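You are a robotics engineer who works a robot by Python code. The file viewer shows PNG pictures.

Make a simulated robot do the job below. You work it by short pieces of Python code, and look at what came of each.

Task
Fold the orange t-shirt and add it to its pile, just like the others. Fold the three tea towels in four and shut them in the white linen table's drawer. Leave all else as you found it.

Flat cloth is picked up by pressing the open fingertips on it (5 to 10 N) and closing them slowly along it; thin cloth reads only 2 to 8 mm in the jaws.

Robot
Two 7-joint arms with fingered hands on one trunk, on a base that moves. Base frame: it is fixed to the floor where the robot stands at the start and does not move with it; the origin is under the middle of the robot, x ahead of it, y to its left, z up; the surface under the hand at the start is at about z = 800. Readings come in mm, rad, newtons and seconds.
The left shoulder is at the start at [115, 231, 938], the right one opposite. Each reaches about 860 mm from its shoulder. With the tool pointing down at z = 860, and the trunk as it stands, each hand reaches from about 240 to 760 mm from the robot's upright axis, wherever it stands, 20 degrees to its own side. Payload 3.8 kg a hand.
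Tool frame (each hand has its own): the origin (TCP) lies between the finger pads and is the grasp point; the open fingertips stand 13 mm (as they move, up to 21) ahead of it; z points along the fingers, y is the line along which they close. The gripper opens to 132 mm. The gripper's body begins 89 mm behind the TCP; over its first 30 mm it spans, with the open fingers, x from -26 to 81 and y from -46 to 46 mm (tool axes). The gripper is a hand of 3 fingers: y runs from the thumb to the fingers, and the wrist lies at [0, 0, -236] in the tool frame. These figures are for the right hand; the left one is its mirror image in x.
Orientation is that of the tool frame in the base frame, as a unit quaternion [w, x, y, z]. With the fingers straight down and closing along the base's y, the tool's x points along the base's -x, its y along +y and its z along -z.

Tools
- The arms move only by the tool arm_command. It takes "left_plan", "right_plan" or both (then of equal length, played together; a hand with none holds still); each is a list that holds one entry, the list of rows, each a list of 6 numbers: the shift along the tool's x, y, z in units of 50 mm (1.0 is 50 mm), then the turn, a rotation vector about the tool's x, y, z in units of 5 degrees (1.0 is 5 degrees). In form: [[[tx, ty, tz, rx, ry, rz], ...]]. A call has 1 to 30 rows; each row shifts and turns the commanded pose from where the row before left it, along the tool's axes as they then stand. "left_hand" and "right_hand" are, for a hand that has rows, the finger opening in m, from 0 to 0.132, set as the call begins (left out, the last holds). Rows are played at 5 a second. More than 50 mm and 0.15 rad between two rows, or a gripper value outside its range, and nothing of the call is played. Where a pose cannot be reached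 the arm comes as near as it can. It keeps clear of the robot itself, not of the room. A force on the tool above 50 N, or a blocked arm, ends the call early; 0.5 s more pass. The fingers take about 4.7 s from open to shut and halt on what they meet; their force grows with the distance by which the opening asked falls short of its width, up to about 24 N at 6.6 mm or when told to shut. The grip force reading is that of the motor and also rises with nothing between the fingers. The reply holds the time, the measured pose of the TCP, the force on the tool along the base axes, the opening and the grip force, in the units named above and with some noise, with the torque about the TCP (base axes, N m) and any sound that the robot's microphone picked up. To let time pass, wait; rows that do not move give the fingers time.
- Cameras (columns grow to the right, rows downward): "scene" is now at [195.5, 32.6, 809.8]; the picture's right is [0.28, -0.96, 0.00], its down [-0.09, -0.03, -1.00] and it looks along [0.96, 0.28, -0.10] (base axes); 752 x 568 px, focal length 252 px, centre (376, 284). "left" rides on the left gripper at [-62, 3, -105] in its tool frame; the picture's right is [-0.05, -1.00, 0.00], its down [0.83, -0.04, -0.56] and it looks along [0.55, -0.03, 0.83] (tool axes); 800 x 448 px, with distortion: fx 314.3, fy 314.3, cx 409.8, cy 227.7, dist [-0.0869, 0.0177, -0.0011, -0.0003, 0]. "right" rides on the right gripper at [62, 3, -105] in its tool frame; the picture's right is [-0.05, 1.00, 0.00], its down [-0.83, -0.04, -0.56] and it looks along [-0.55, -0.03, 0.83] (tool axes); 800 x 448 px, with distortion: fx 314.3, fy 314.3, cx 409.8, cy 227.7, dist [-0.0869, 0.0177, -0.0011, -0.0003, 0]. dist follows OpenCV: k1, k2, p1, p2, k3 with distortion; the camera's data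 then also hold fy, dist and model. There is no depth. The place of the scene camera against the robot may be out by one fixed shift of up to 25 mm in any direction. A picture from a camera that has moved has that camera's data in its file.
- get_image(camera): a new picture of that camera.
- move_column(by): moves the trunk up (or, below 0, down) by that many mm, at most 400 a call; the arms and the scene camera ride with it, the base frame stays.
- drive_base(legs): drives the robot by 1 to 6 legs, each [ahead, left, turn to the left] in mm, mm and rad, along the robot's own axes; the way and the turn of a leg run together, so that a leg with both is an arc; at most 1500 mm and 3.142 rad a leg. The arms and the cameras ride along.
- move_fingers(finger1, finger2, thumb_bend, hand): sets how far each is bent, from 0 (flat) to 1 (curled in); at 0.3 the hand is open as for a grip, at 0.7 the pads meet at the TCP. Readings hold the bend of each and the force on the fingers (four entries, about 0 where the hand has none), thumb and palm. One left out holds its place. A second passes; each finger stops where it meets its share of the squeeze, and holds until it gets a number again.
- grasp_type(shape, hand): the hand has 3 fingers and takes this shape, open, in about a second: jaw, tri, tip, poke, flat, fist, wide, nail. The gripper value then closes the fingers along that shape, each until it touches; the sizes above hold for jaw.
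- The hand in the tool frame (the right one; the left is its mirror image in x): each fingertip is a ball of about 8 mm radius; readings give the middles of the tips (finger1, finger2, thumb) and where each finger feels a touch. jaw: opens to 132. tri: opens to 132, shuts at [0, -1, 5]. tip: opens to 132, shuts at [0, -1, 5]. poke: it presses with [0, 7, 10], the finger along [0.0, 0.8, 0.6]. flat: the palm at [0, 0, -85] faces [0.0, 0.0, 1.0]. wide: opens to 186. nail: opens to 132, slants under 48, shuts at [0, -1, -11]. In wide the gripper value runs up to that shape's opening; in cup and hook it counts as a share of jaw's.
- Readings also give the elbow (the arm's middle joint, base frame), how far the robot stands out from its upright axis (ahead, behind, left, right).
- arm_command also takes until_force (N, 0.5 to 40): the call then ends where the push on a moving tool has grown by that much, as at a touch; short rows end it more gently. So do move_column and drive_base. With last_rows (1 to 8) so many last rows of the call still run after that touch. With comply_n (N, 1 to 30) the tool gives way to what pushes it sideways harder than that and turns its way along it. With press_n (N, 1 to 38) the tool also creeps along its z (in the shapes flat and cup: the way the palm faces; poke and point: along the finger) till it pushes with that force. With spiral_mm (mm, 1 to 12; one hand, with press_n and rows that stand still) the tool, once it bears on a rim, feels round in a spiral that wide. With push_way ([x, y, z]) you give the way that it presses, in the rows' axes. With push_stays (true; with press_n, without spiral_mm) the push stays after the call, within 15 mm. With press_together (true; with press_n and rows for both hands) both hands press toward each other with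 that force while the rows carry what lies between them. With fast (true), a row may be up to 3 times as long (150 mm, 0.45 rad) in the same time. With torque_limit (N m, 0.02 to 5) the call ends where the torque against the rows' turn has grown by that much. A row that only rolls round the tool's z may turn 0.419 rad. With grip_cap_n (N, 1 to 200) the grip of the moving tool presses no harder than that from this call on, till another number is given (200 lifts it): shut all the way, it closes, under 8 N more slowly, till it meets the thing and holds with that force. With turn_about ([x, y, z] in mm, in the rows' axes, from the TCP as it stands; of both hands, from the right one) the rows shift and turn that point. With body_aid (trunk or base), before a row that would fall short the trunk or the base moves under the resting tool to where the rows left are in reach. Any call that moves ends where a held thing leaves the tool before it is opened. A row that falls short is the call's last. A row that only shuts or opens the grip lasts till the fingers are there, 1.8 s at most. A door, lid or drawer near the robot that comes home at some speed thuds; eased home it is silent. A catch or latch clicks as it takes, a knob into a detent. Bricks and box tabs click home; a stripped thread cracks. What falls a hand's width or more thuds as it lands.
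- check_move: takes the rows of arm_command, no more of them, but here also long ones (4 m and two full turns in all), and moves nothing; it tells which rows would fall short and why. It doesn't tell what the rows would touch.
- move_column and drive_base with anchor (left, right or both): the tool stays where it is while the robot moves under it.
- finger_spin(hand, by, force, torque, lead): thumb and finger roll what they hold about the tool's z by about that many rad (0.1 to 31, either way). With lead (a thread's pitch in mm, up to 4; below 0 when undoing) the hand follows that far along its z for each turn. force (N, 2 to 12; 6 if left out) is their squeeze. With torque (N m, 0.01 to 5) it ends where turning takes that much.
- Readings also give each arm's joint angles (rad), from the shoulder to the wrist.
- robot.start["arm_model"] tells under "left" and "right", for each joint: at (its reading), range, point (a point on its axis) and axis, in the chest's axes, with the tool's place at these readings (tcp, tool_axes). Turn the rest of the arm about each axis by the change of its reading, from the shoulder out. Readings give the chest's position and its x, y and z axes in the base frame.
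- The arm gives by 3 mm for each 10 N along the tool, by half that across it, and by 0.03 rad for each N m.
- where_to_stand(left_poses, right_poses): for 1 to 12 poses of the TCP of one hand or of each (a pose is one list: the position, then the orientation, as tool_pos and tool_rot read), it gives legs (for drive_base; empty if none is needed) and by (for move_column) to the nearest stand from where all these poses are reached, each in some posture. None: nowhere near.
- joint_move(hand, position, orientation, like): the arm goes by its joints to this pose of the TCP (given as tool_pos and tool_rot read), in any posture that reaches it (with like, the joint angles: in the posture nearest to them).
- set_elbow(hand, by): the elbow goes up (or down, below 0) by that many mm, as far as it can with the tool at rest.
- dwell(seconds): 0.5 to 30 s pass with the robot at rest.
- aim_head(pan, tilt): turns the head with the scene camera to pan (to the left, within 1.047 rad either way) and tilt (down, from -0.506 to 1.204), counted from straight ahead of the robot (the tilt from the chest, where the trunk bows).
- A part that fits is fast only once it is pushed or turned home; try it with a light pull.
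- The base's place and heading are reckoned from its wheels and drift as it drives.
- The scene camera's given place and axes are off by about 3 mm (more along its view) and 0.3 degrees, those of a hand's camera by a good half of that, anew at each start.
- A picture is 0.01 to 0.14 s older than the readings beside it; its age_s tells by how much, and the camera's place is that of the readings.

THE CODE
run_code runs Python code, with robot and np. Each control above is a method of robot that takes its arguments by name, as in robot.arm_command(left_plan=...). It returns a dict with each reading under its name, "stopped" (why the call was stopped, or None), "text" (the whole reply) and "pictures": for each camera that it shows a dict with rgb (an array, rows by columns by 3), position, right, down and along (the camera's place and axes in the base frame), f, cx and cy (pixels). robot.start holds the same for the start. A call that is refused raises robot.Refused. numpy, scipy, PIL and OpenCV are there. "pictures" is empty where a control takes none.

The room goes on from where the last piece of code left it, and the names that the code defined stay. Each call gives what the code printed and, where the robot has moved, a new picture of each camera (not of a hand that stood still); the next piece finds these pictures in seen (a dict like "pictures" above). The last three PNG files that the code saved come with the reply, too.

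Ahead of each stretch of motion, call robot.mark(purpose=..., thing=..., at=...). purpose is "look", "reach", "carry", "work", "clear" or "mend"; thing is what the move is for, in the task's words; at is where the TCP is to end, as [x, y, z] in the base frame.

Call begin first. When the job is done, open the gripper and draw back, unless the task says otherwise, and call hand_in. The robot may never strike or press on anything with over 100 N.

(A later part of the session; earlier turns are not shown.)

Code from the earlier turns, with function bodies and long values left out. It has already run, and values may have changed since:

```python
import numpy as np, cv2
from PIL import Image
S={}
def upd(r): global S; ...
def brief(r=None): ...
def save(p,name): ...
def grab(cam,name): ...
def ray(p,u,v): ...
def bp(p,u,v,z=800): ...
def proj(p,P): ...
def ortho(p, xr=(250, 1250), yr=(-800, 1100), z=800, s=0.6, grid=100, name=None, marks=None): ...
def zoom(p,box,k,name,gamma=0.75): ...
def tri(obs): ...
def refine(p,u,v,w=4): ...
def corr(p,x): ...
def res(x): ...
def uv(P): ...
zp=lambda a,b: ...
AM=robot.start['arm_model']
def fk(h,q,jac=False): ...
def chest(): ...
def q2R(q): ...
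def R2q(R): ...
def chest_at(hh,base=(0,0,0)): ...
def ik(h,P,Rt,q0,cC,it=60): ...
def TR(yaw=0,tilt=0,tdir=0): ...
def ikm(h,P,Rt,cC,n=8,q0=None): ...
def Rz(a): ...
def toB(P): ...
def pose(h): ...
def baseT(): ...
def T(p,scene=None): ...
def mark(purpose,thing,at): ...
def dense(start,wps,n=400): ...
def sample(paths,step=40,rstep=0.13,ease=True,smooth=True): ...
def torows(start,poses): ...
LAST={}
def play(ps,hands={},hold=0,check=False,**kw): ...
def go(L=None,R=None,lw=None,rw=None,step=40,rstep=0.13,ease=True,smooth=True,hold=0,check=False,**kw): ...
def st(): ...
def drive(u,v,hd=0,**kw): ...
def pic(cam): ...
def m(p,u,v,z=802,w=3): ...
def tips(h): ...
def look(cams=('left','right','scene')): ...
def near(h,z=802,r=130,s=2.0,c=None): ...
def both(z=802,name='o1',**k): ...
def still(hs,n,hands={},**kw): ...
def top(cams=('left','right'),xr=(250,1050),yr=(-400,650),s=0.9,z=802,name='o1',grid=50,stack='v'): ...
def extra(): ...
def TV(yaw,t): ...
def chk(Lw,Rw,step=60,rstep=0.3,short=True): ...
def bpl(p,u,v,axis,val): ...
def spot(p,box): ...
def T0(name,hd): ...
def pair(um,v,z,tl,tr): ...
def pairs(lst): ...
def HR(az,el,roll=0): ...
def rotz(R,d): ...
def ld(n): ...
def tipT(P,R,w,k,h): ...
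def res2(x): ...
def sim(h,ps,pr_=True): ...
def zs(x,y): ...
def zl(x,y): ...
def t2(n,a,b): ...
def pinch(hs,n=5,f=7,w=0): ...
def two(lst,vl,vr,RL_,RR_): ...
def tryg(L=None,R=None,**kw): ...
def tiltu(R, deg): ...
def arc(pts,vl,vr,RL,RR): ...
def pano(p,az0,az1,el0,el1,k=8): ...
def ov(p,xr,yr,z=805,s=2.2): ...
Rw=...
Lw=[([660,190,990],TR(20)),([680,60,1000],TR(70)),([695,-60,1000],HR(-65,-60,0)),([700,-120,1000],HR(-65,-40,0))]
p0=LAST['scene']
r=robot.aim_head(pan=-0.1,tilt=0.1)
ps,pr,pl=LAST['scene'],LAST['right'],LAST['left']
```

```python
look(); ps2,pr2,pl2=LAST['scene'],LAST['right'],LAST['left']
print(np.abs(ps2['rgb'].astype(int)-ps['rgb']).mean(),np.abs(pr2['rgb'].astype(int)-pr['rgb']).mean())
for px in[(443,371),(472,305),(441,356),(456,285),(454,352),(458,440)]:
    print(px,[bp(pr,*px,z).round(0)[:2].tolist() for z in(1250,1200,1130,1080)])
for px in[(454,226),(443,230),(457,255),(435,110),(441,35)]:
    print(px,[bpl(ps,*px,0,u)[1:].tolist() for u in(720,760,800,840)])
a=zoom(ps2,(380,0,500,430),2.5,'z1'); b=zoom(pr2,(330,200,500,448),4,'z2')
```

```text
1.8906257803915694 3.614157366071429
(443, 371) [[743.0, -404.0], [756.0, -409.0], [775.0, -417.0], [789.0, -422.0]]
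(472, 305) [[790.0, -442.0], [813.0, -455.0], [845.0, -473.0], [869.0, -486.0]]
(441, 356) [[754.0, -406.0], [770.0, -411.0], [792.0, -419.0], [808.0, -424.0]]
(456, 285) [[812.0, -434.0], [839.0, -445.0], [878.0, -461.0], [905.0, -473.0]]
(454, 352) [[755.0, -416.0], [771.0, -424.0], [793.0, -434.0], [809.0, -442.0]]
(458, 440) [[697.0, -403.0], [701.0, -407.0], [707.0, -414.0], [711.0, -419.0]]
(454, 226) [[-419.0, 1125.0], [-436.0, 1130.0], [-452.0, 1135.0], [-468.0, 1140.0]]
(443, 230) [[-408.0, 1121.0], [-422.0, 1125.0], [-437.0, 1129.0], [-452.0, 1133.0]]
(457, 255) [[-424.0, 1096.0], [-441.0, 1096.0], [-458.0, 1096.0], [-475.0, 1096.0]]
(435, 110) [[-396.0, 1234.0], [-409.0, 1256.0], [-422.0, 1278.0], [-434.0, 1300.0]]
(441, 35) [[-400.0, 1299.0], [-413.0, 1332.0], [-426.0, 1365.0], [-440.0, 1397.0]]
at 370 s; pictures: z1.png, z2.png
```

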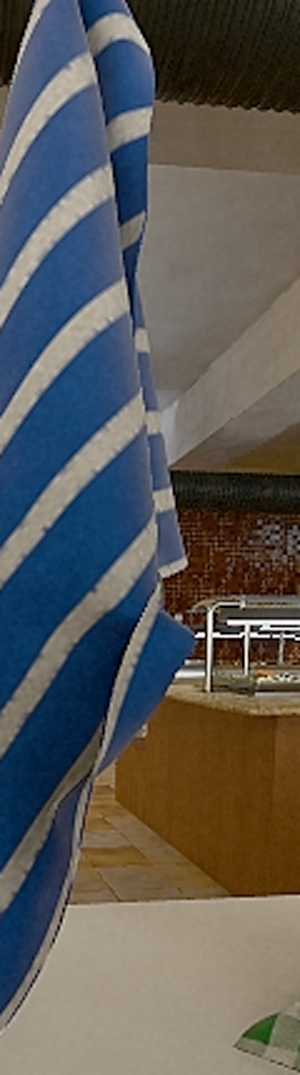

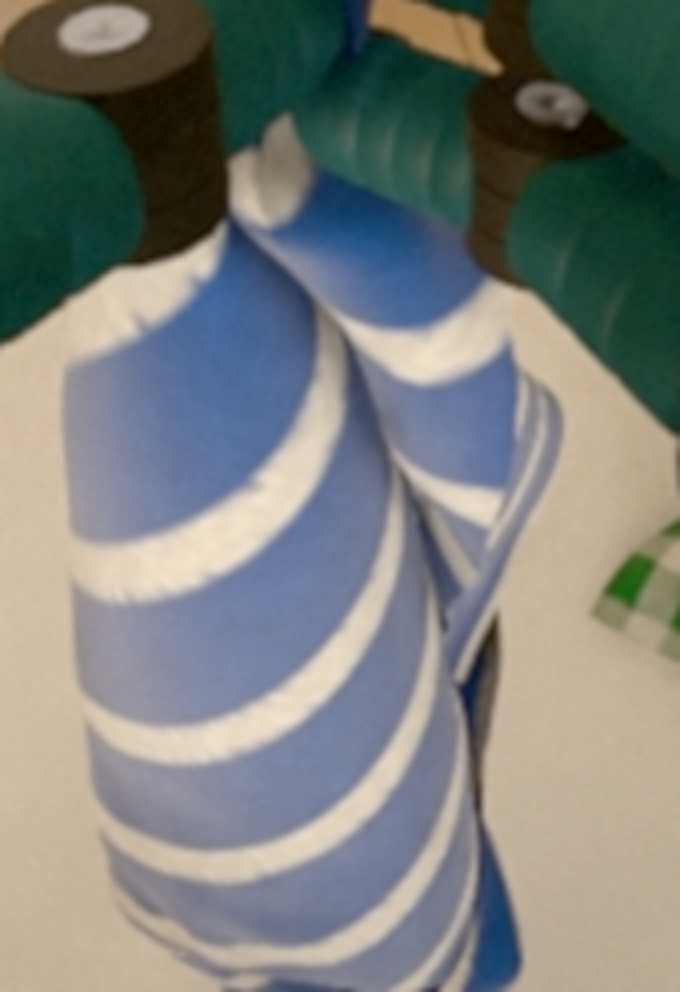

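```python
Rw=[([750,-390,1407],HR(35,-15,0)),([740,-385,1407],HR(85,-15,0))]
mark('carry','blue tea towel',[740,-385,1407])
r=tryg(R=Rw,rstep=0.11,hold=6); st(); extra()
look()
zoom(LAST['scene'],(250,0,550,440),2.5,'z1');
Image.fromarray(cv2.resize(LAST['left']['rgb'][::-1,::-1][:330,280:580],None,fx=3.5,fy=3.5,interpolation=cv2.INTER_CUBIC)).save('z2.png')
```

```text
17 rows; every row is in reach
right fingertips at the last pose, as now bent (base frame): [[789.0, -274.0, 1417.0], [789.0, -280.0, 1394.0], [778.0, -280.0, 1406.0]]
t 374.4 base [ 2.39591e+02 -2.97857e+02 -2.00000e-03] h 259.0 stopped None sound None
  left [ 700.2 -120.1 1000. ] yaw 115 z [ 0.32 -0.69 -0.65] F [-0.3  0.3  0.2] w 69.0 gf 0.1 q [ 0.93  1.45 -0.83  2.04 -1.23  0.69  1.05] elb z 1176.0
  right [ 739.4 -385.5 1406.6] yaw -95 z [ 0.08  0.96 -0.25] F [-0.5 -0.1 -0.6] w 0.0 gf 23.7 q [ 1.88  1.21 -1.06  1.29 -0.37  1.14 -2.41] elb z 1316.9
   >> stops so far: 1
at 375 s; pictures: scene, right, z1.png, z2.png
```

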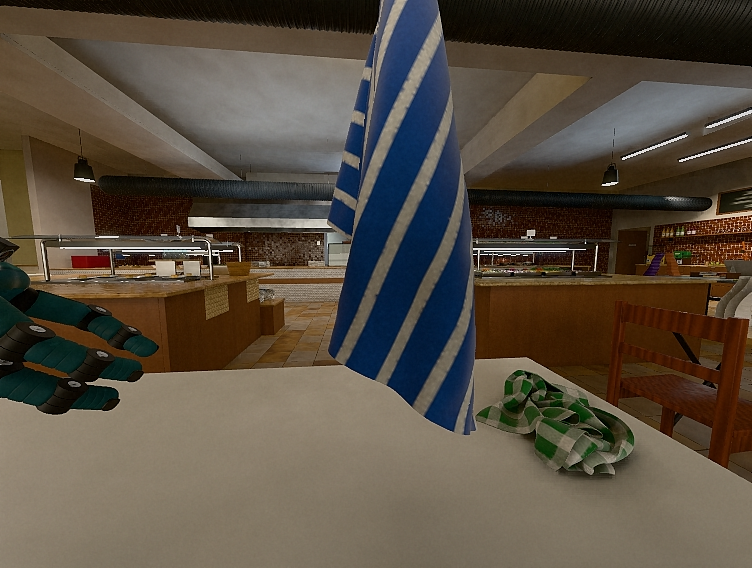

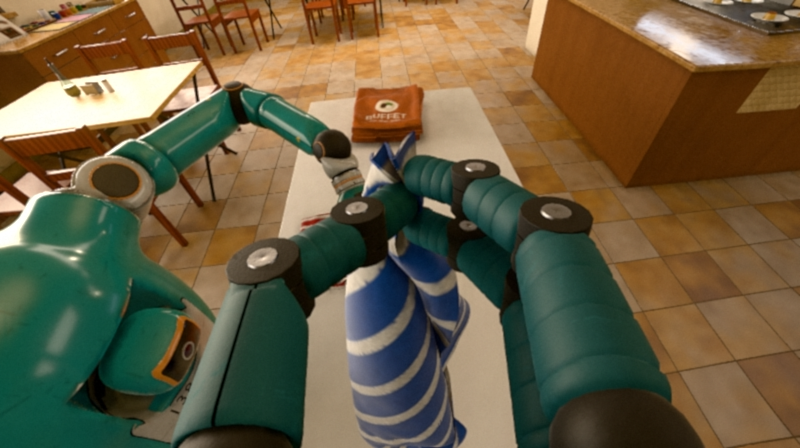

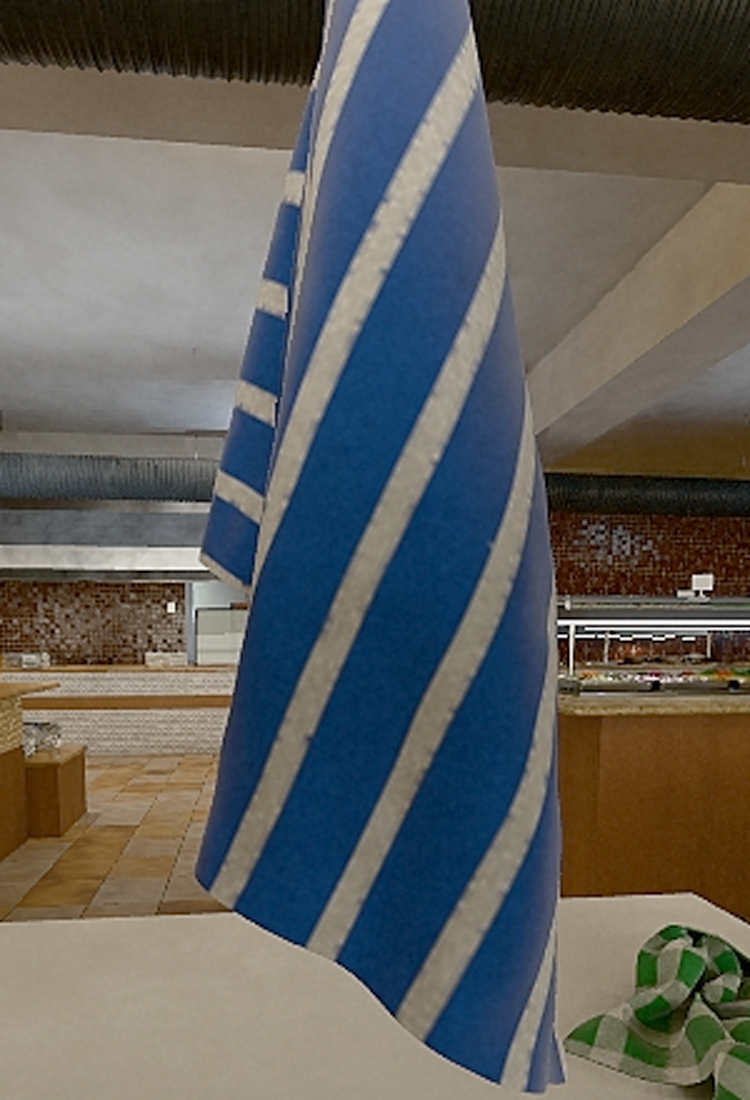

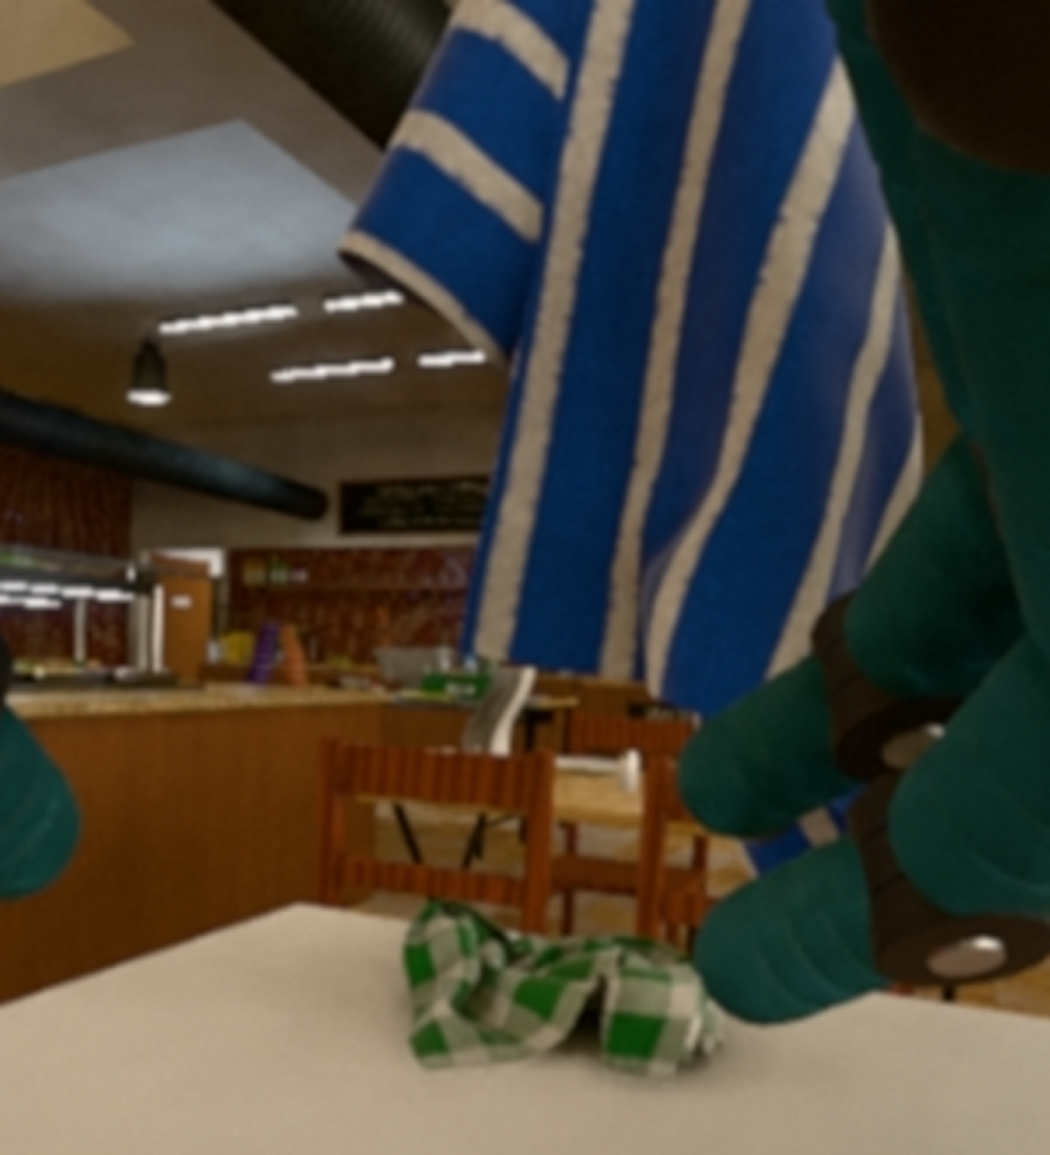

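```python
look(); ps,pr,pl=LAST['scene'],LAST['right'],LAST['left']
def up(x,y,x0=280,y0=0,k=3.5): return 799-(x0+x/k),447-(y0+y/k)
print('s3',tri([(ps,340,361),(pl,*up(655,695))]))
print('s2',tri([(ps,329,352),(pl,*up(620,675))]))
print('B bend',tri([(ps,331,222),(pl,*up(340,252))]))
for nm,q in(('D',(462,652)),('s1',(495,660)),('s2',(620,675))):
    print(nm,[bpl(pl,*up(*q),1,v).tolist() for v in(-290,-310,-330,-350)])
print([bpl(ps,328.5,352,0,u).tolist() for u in(720,760,800)])
zoom(ps,(310,200,400,400),6,'z1');
Image.fromarray(cv2.resize(pl['rgb'][::-1,::-1][60:240,370:530],None,fx=6,fy=6,interpolation=cv2.INTER_CUBIC)).save('z2.png')
print(robot.start['arm_model']['right'].keys() if isinstance(robot.start['arm_model']['right'],dict) else '')
```

```text
s3 (array([ 709.94672892, -302.97804576, 1001.31671233]), [array([-0.4, -9.2]), array([-3.2, -9. ])])
s2 (array([ 717.25340328, -291.65310812, 1007.02367031]), [array([-0.4, -8. ]), array([-2.7, -8.4])])
B bend (array([ 806.52045303, -290.2083858 , 1134.98476829]), [array([1.1, 3.4]), array([-0.1,  4.8])])
D [[764.0, -290.0, 1018.0], [772.0, -310.0, 1018.0], [781.0, -330.0, 1018.0], [789.0, -350.0, 1018.0]]
s1 [[754.0, -290.0, 1017.0], [762.0, -310.0, 1016.0], [770.0, -330.0, 1016.0], [777.0, -350.0, 1016.0]]
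s2 [[720.0, -290.0, 1014.0], [725.0, -310.0, 1014.0], [730.0, -330.0, 1014.0], [736.0, -350.0, 1013.0]]
[[720.0, -291.0, 998.0], [760.0, -287.0, 982.0], [800.0, -283.0, 967.0]]
dict_keys(['at', 'range', 'point', 'axis', 'slides', 'tcp', 'tool_axes'])
at 375 s; pictures: z1.png, z2.png
```

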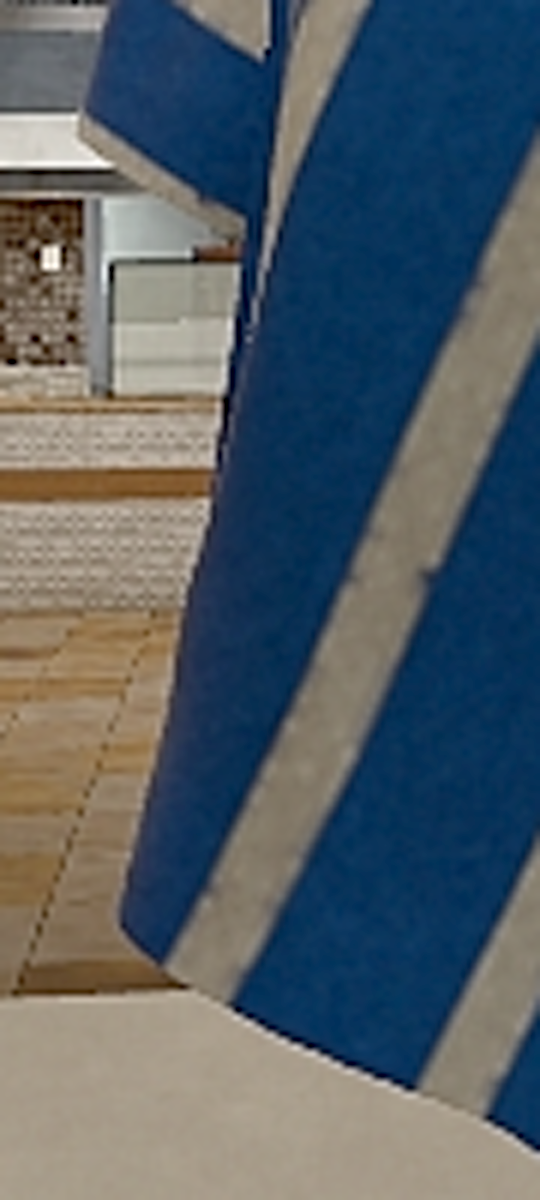

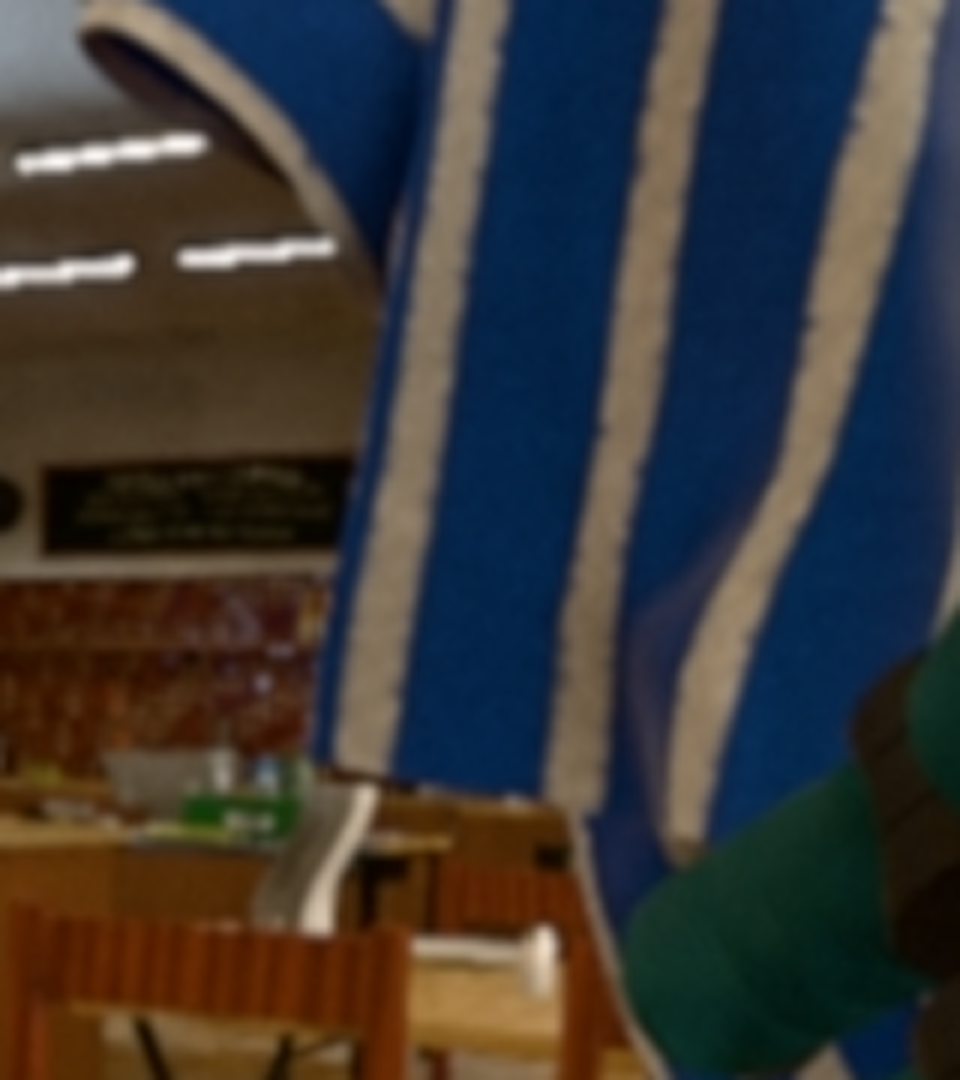

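```python
print(np.round(AM['right']['range'],2).tolist())
for az in (105,115,125):
    Rw=[([700,-420,1407],HR((85+az)/2,-15,0)),([660,-440,1407],HR(az,-15,0))]
    Lw=[([740,-150,1015],HR(-85,-25,0)),([745,-270,1035],HR(-120,-8,0))]
    ps_=sample({'left':Lw,'right':Rw})
    print(az); sim('right',ps_['right'][-1:]); 
    go(L=Lw,R=Rw,check=True)
sim('left',ps_['left'])
```

```text
[[-1.15, 2.97], [-0.4, 2.57], [-2.57, 2.57], [0.03, 2.51], [-2.86, 2.86], [-2.01, 2.01], [-3.0, 3.0]]
105
0 [ 1.81  1.25 -0.96  1.24 -0.19  1.53 -2.54] 0.0
10 rows; every row is in reach
left fingertips at the last pose, as now bent (base frame): [[734.0, -155.0, 1023.0], [732.0, -157.0, 1047.0], [814.0, -188.0, 1035.0]]
right fingertips at the last pose, as now bent (base frame): [[716.0, -337.0, 1417.0], [716.0, -344.0, 1394.0], [707.0, -346.0, 1406.0]]
115
0 [ 1.85  1.11 -0.96  1.03 -0.17  1.75 -2.6 ] 0.0
10 rows; every row is in reach
left fingertips at the last pose, as now bent (base frame): [[734.0, -155.0, 1023.0], [732.0, -157.0, 1047.0], [814.0, -188.0, 1035.0]]
right fingertips at the last pose, as now bent (base frame): [[714.0, -337.0, 1417.0], [716.0, -343.0, 1394.0], [707.0, -348.0, 1406.0]]
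125
0 [ 1.9   0.96 -0.98  0.8  -0.15  1.98 -2.65] 0.2
10 rows; every row is in reach
left fingertips at the last pose, as now bent (base frame): [[734.0, -155.0, 1023.0], [732.0, -157.0, 1047.0], [814.0, -188.0, 1035.0]]
right fingertips at the last pose, as now bent (base frame): [[712.0, -337.0, 1417.0], [715.0, -343.0, 1394.0], [707.0, -349.0, 1406.0]]
0 [ 0.91  1.41 -0.8   1.97 -1.14  0.72  0.91] 0.0
3 [ 0.91  1.12 -0.68  1.58 -0.83  1.04  0.38] 0.0
6 [ 1.08  0.82 -0.71  1.18 -0.71  1.43  0.15] 0.0
9 [ 1.3   0.49 -0.77  0.64 -0.67  1.78 -0.07] 0.1
at 375 s; pictures: scene
```

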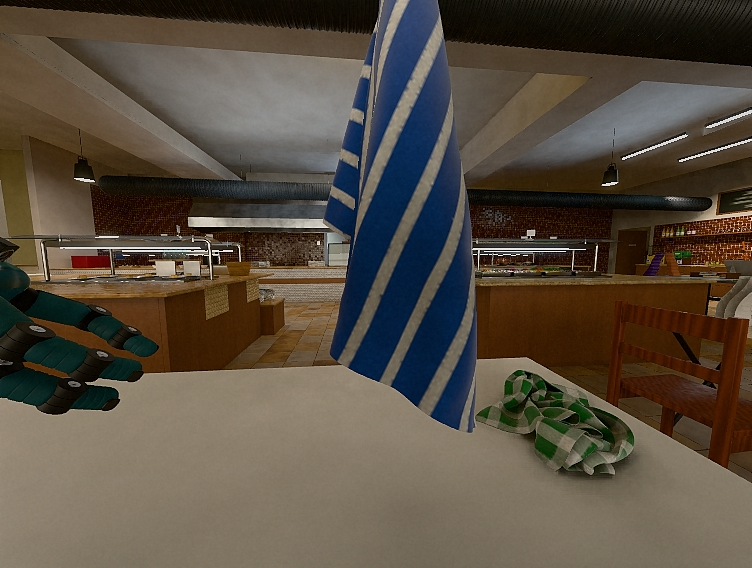

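```python
Rw=[([700,-420,1407],HR(105,-15,0)),([660,-440,1407],HR(124,-15,0))]
Lw=[([720,-160,1018],HR(-88,-22,0)),([698,-262,1036],HR(-117,-6,0))]
mark('reach','blue tea towel',[645,-365,1036])
r=tryg(L=Lw,R=Rw,lw=60,rstep=0.09,step=25,hold=7); st(); extra()
look()
zoom(LAST['scene'],(280,150,580,500),3,'z1');
Image.fromarray(LAST['left']['rgb'][::-1,::-1]).resize((1600,896),Image.BICUBIC).save('z2.png')
```

```text
14 rows; every row is in reach
left fingertips at the last pose, as now bent (base frame): [[686.0, -156.0, 1024.0], [684.0, -158.0, 1048.0], [767.0, -184.0, 1036.0]]
right fingertips at the last pose, as now bent (base frame): [[713.0, -337.0, 1417.0], [715.0, -343.0, 1394.0], [707.0, -348.0, 1406.0]]
t 379.5 base [ 2.39591e+02 -2.97857e+02 -2.00000e-03] h 259.0 stopped None sound None
  left [ 697.8 -262.2 1036.5] yaw 63 z [-0.45 -0.89 -0.1 ] F [-0.2 -0.2  0.4] w 60.0 gf 0.1 q [ 1.08  0.66 -0.7   1.15 -0.64  1.54  0.08] elb z 1052.0
  right [ 660.7 -439.8 1407.3] yaw -56 z [-0.54  0.8  -0.26] F [-0.8 -0.7 -0.7] w 0.0 gf 23.7 q [ 1.91  0.98 -0.99  0.83 -0.14  1.95 -2.64] elb z 1315.0
   >> stops so far: 1
at 380 s; pictures: scene, right, left, z1.png, z2.png
```

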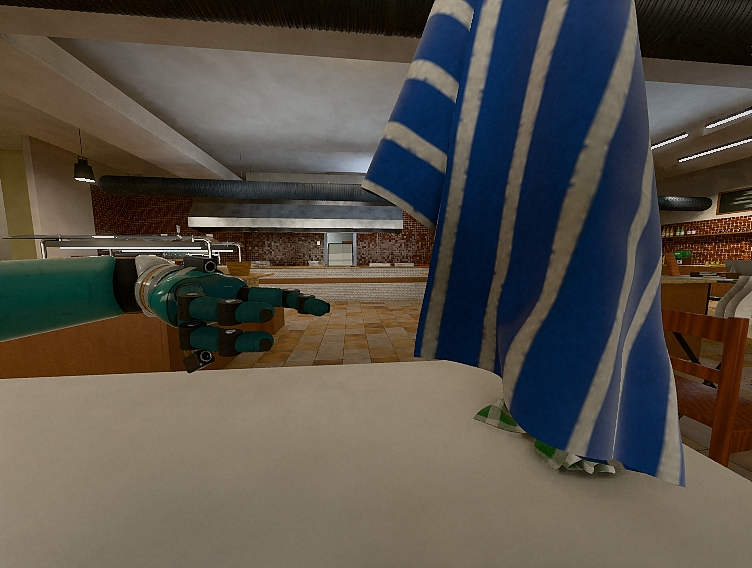

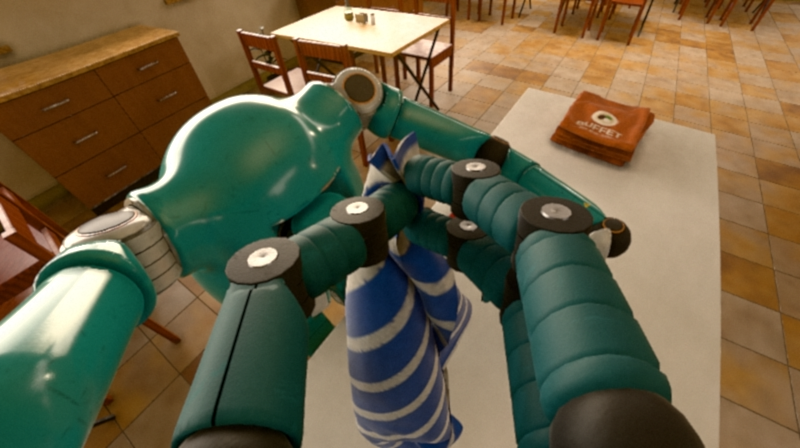

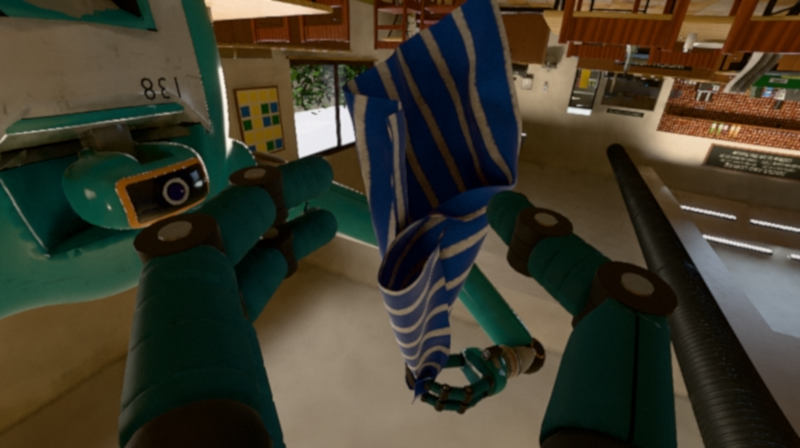

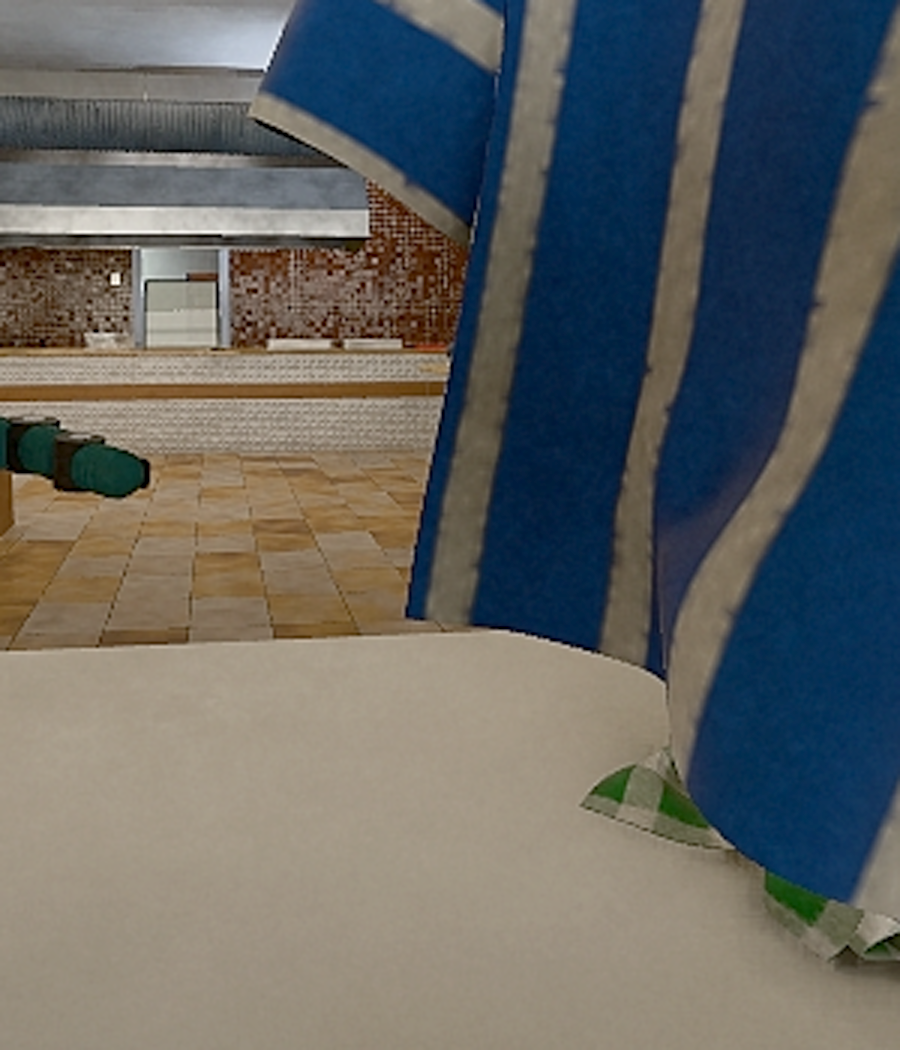

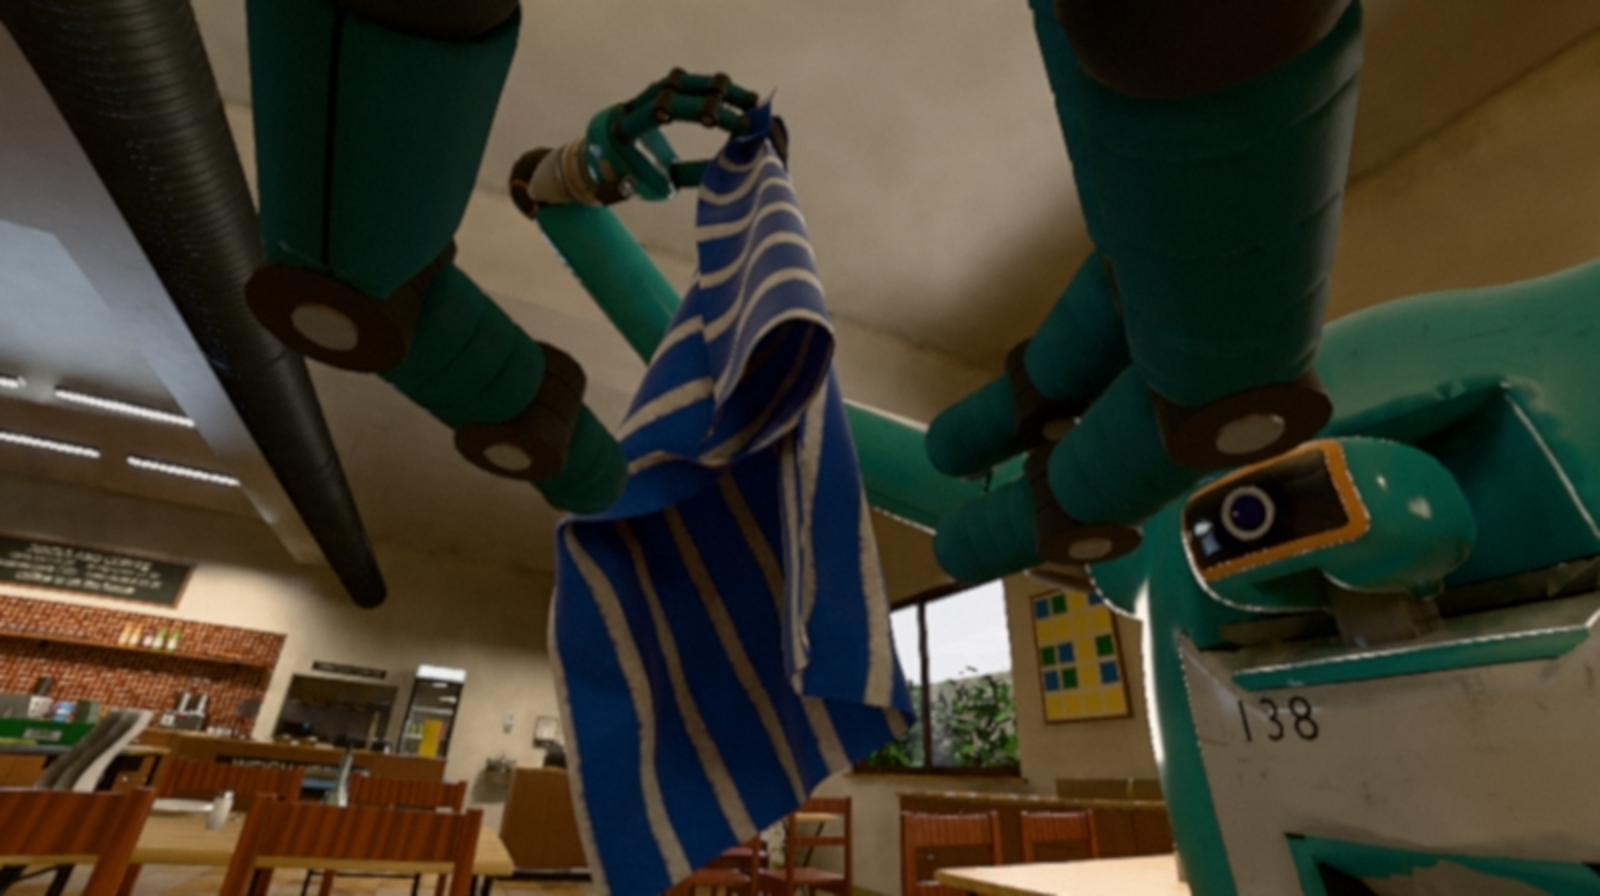

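```python
look(); ps,pr,pl=LAST['scene'],LAST['right'],LAST['left']
Image.fromarray(cv2.resize(pl['rgb'][::-1,::-1][190:380,360:480],None,fx=6,fy=6,interpolation=cv2.INTER_CUBIC)).save('z2.png')
zoom(ps,(400,280,530,400),6,'z1');
print(tri([(ps,415.3,356),(pl,397.5,113)]), tri([(ps,487,368),(pl,400,98.5)]))
```

```text
(array([ 639.25472973, -361.00303807, 1019.08665272]), [array([0.1, 4.1]), array([1.3, 4.1])]) (array([ 618.66876796, -404.31456261, 1015.7678147 ]), [array([0.4, 7.4]), array([2. , 5.6])])
at 383 s; pictures: z2.png, z1.png
```

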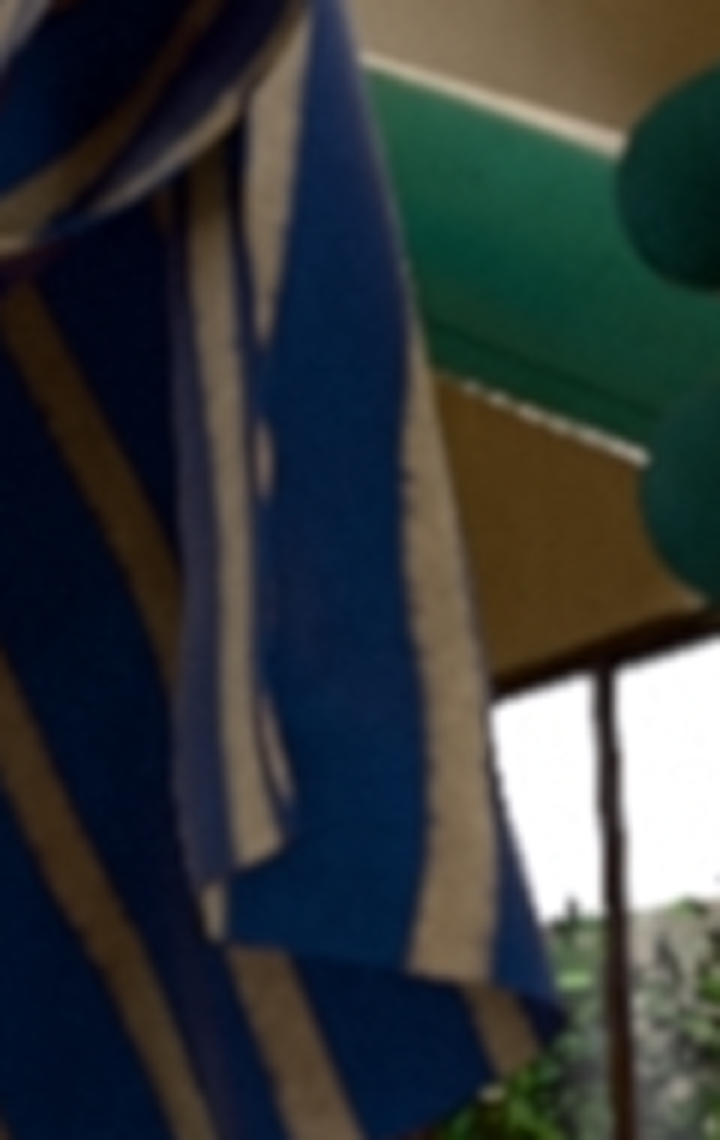

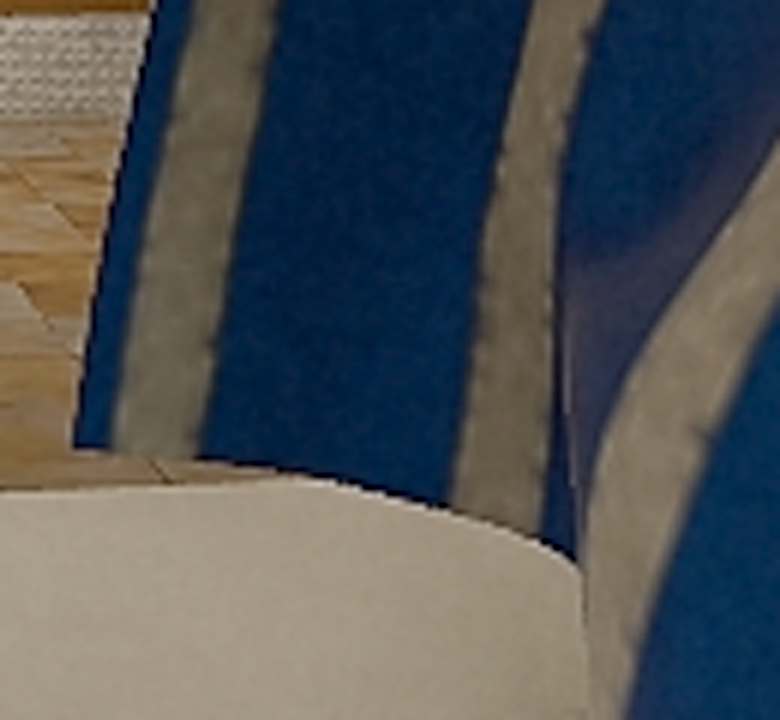

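```python
D,e=tri([(ps,412.2,354.5),(pl,390.3,117.8)]); s2,e2=tri([(ps,483,367),(pl,403.7,102)]); print(D,e,s2,e2)
Dl=bpl(pl,390.3,117.8,1,D[1]); print(Dl)
d=(s2-D); d[2]=0; d/=np.linalg.norm(d); print(np.degrees(np.arctan2(d[1],d[0])))
G=np.array([D[0],D[1],(D[2]+Dl[2])/2])+19*d+[0,0,18]; print(G)
RD=HR(-114,-5,0)
mark('reach','blue tea towel',G)
r=tryg(L=[(G-45*RD[:,2],RD),(G,RD)],lw=44,step=[28,18],hold=1); st()
look(['left','scene']); print(tips('left'))
```

```text
[ 635.3937766  -357.74246095 1022.12200521] [array([0.1, 3.8]), array([1.2, 3.8])] [ 622.05114853 -403.26312526 1016.66856691] [array([0.3, 4.8]), array([1.3, 3.7])]
[ 634. -358. 1020.]
-106.33646525967131
[ 630.04950393 -375.97536389 1039.06100261]
7 rows; every row is in reach
left fingertips at the last pose, as now bent (base frame): [[637.0, -281.0, 1026.0], [637.0, -283.0, 1050.0], [711.0, -302.0, 1038.0]]
t 384.7 base [ 2.39591e+02 -2.97857e+02 -2.00000e-03] h 259.0 stopped None sound None
  left [ 629.6 -375.8 1038.3] yaw 66 z [-0.41 -0.91 -0.09] F [-0.3 -0.2  0.4] w 44.9 gf 0.2 q [ 1.01  0.59 -0.78  1.53 -0.75  1.12  0.25] elb z 1023.0
  right [ 660.7 -439.8 1407.3] yaw -56 z [-0.54  0.8  -0.26] F [-0.9 -0.7 -0.7] w 0.0 gf 24.1 q [ 1.91  0.98 -0.99  0.83 -0.14  1.95 -2.64] elb z 1315.0
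[[ 600.17337241 -367.03025836 1026.06236715]
 [ 599.97470122 -368.548186   1050.32605247]
 [ 656.49279802 -391.91130923 1037.68844163]]
at 385 s; pictures: scene, left
```

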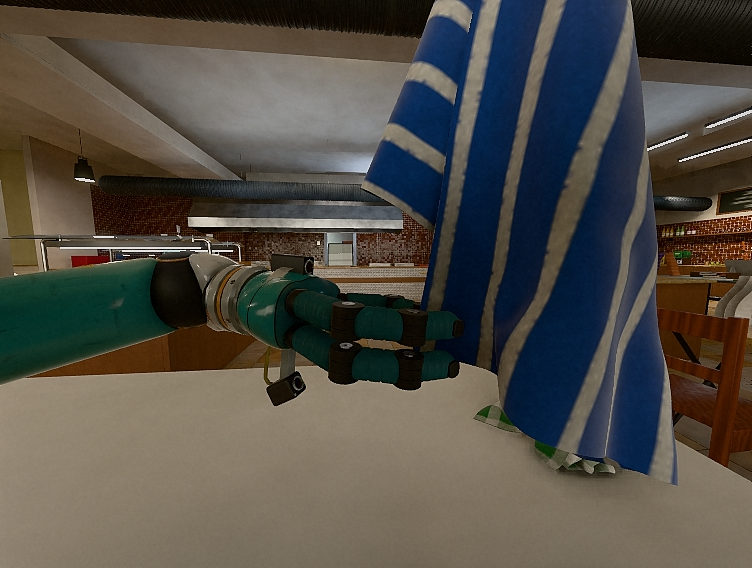

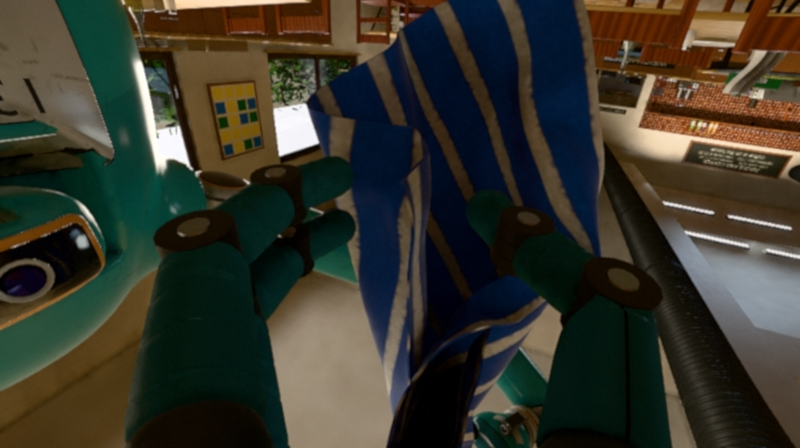

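```python
still(['left'],6,{'left':0}); st(); print(S['left_fingertips'])
look(['left','scene'])
```

```text
t 388.6 base [ 2.39591e+02 -2.97857e+02 -2.00000e-03] h 259.0 stopped None sound None
  left [ 630.1 -375.5 1038.8] yaw 66 z [-0.41 -0.91 -0.09] F [-0.4 -0.1  0.6] w 0.0 gf 24.4 q [ 1.01  0.59 -0.78  1.53 -0.75  1.12  0.25] elb z 1023.0
  right [ 660.8 -439.8 1407.3] yaw -56 z [-0.54  0.8  -0.26] F [-1.  -0.6 -0.7] w 0.0 gf 24.0 q [ 1.91  0.98 -0.99  0.83 -0.14  1.95 -2.64] elb z 1315.0
[[-12.9, 0.8, 5.5], [12.4, 5.1, 5.8], [-0.2, -6.5, 3.7]]
at 389 s; pictures: scene, left
```

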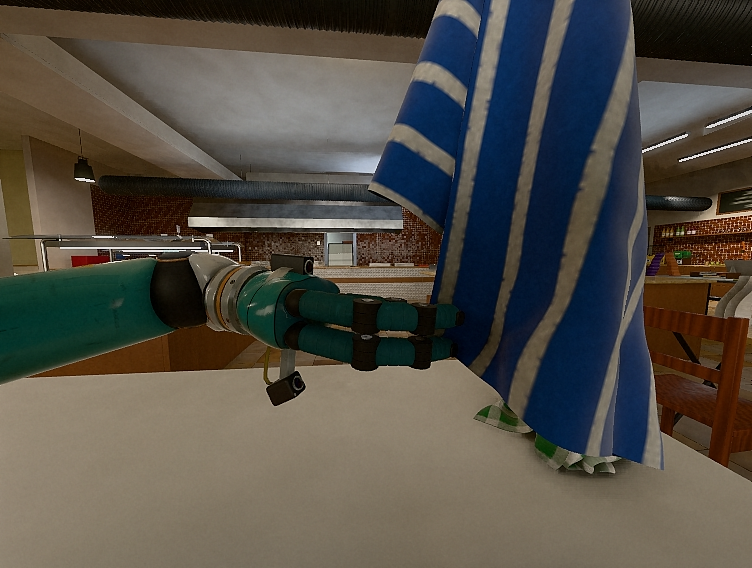

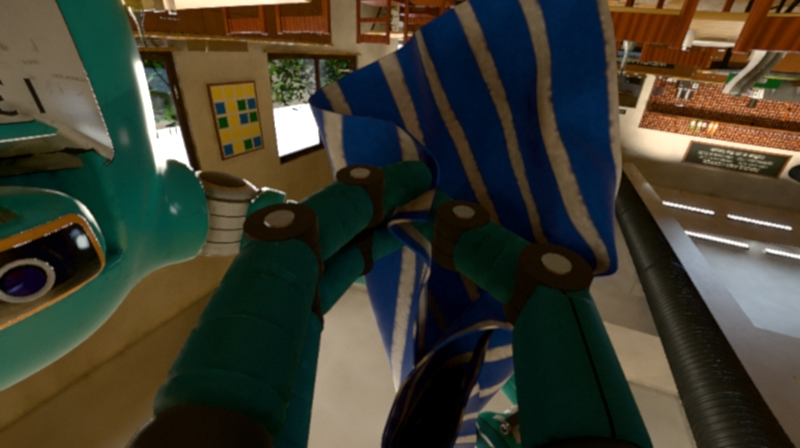

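```python
Lw=[([625,-280,1060],HR(-105,-25,0)),([600,-170,1100],HR(-95,-55,0)),([570,-108,1130],HR(-90,-80,0))]
Rw=[([640,-470,1360],HR(110,-25,0)),([605,-490,1260],HR(97,-35,0)),([570,-488,1130],HR(90,-38,0))]
ps_=sample({'left':Lw,'right':Rw},step=32,rstep=0.11)
print([round(np.linalg.norm(a[0]-b[0])) for a,b in zip(ps_['left'],ps_['right'])])
mark('work','blue tea towel',[570,-108,1130])
r=tryg(L=Lw,R=Rw,step=32,rstep=0.11,hold=4); st(); extra()
look(); print(S['left_fingertips'],S['right_fingertips'])
```

```text
[371, 364, 359, 356, 353, 353, 354, 356, 358, 359, 363, 368, 375, 380]
14 rows; every row is in reach
left fingertips at the last pose, as now bent (base frame): [[576.0, -20.0, 1123.0], [576.0, -44.0, 1126.0], [585.0, -30.0, 1126.0]]
right fingertips at the last pose, as now bent (base frame): [[635.0, -395.0, 1136.0], [635.0, -410.0, 1117.0], [624.0, -405.0, 1128.0]]
t 393.0 base [ 2.39591e+02 -2.97857e+02 -2.00000e-03] h 259.0 stopped None sound None
  left [ 569.7 -108.1 1130.1] yaw 90 z [ 0.01 -0.17 -0.98] F [-0.1 -0.1  0.6] w 0.0 gf 24.0 q [ 1.62  1.39 -0.87  2.17 -1.06  1.66  1.25] elb z 1277.0
  right [ 570.1 -487.6 1130.1] yaw -90 z [-0.    0.79 -0.61] F [-0.4  0.4 -0.5] w 0.0 gf 24.2 q [ 1.36  1.83 -1.08  2.17 -0.46  1.01 -2.74] elb z 1284.0
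   >> stops so far: 1
[[-12.6, -1.1, 4.5], [12.4, 5.1, 5.8], [-0.2, -6.5, 3.7]] [[12.1, 5.9, 5.0], [-12.5, 3.8, 4.2], [-0.2, -6.0, 3.4]]
at 394 s; pictures: scene, right, left
```

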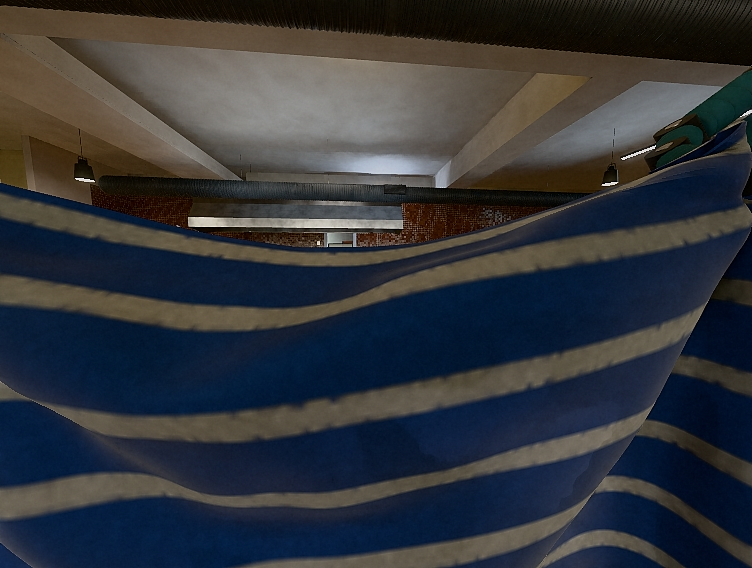

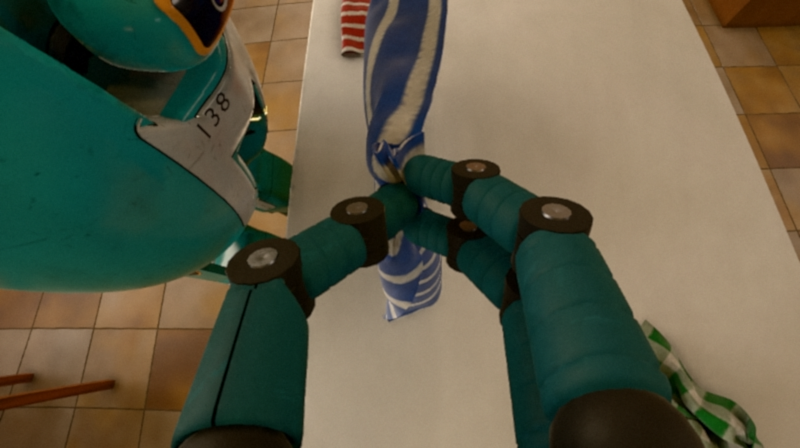

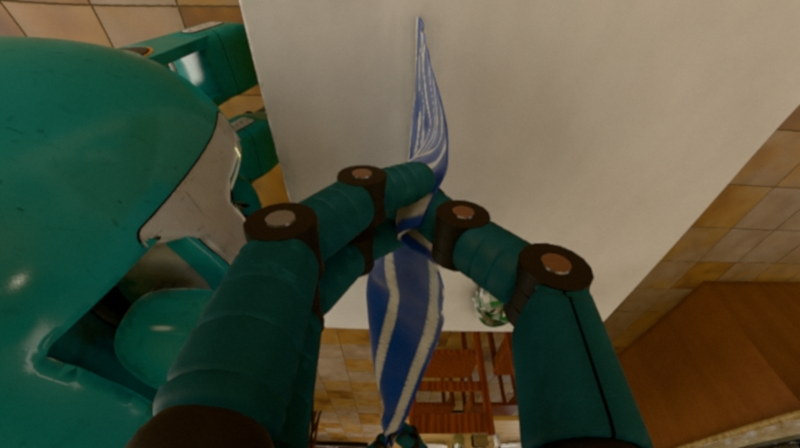

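```python
RLb=HR(-90,-80,0); RRb=HR(90,-38,0)
go(L=[([570,-102,1130],RLb)],R=[([570,-494,1130],RRb)],hold=2)
r=robot.aim_head(pan=-0.35,tilt=0.7); upd(r); st()
look(); print(S['left_fingertips'],S['right_fingertips'])
zoom(LAST['right'],(330,110,500,340),5,'z1');
```

```text
t 398.8 base [ 2.39591e+02 -2.97857e+02 -2.00000e-03] h 259.0 stopped None sound None
  left [ 569.1 -102.1 1129.8] yaw 90 z [-0.01 -0.17 -0.99] F [-0.4 -0.   0.5] w 0.0 gf 23.7 q [ 1.61  1.4  -0.87  2.16 -1.06  1.66  1.23] elb z 1276.0
  right [ 569.4 -494.6 1130. ] yaw -90 z [-0.    0.78 -0.62] F [-0.1  0.3 -0.7] w 0.0 gf 24.7 q [ 1.35  1.85 -1.08  2.16 -0.45  1.03 -2.74] elb z 1285.1
[[-12.0, 0.1, 4.1], [12.4, 5.1, 5.8], [-0.2, -6.5, 3.7]] [[12.1, 5.9, 5.0], [-12.5, 3.8, 4.2], [-0.2, -6.0, 3.4]]
at 399 s; pictures: scene, right, left, z1.png
```

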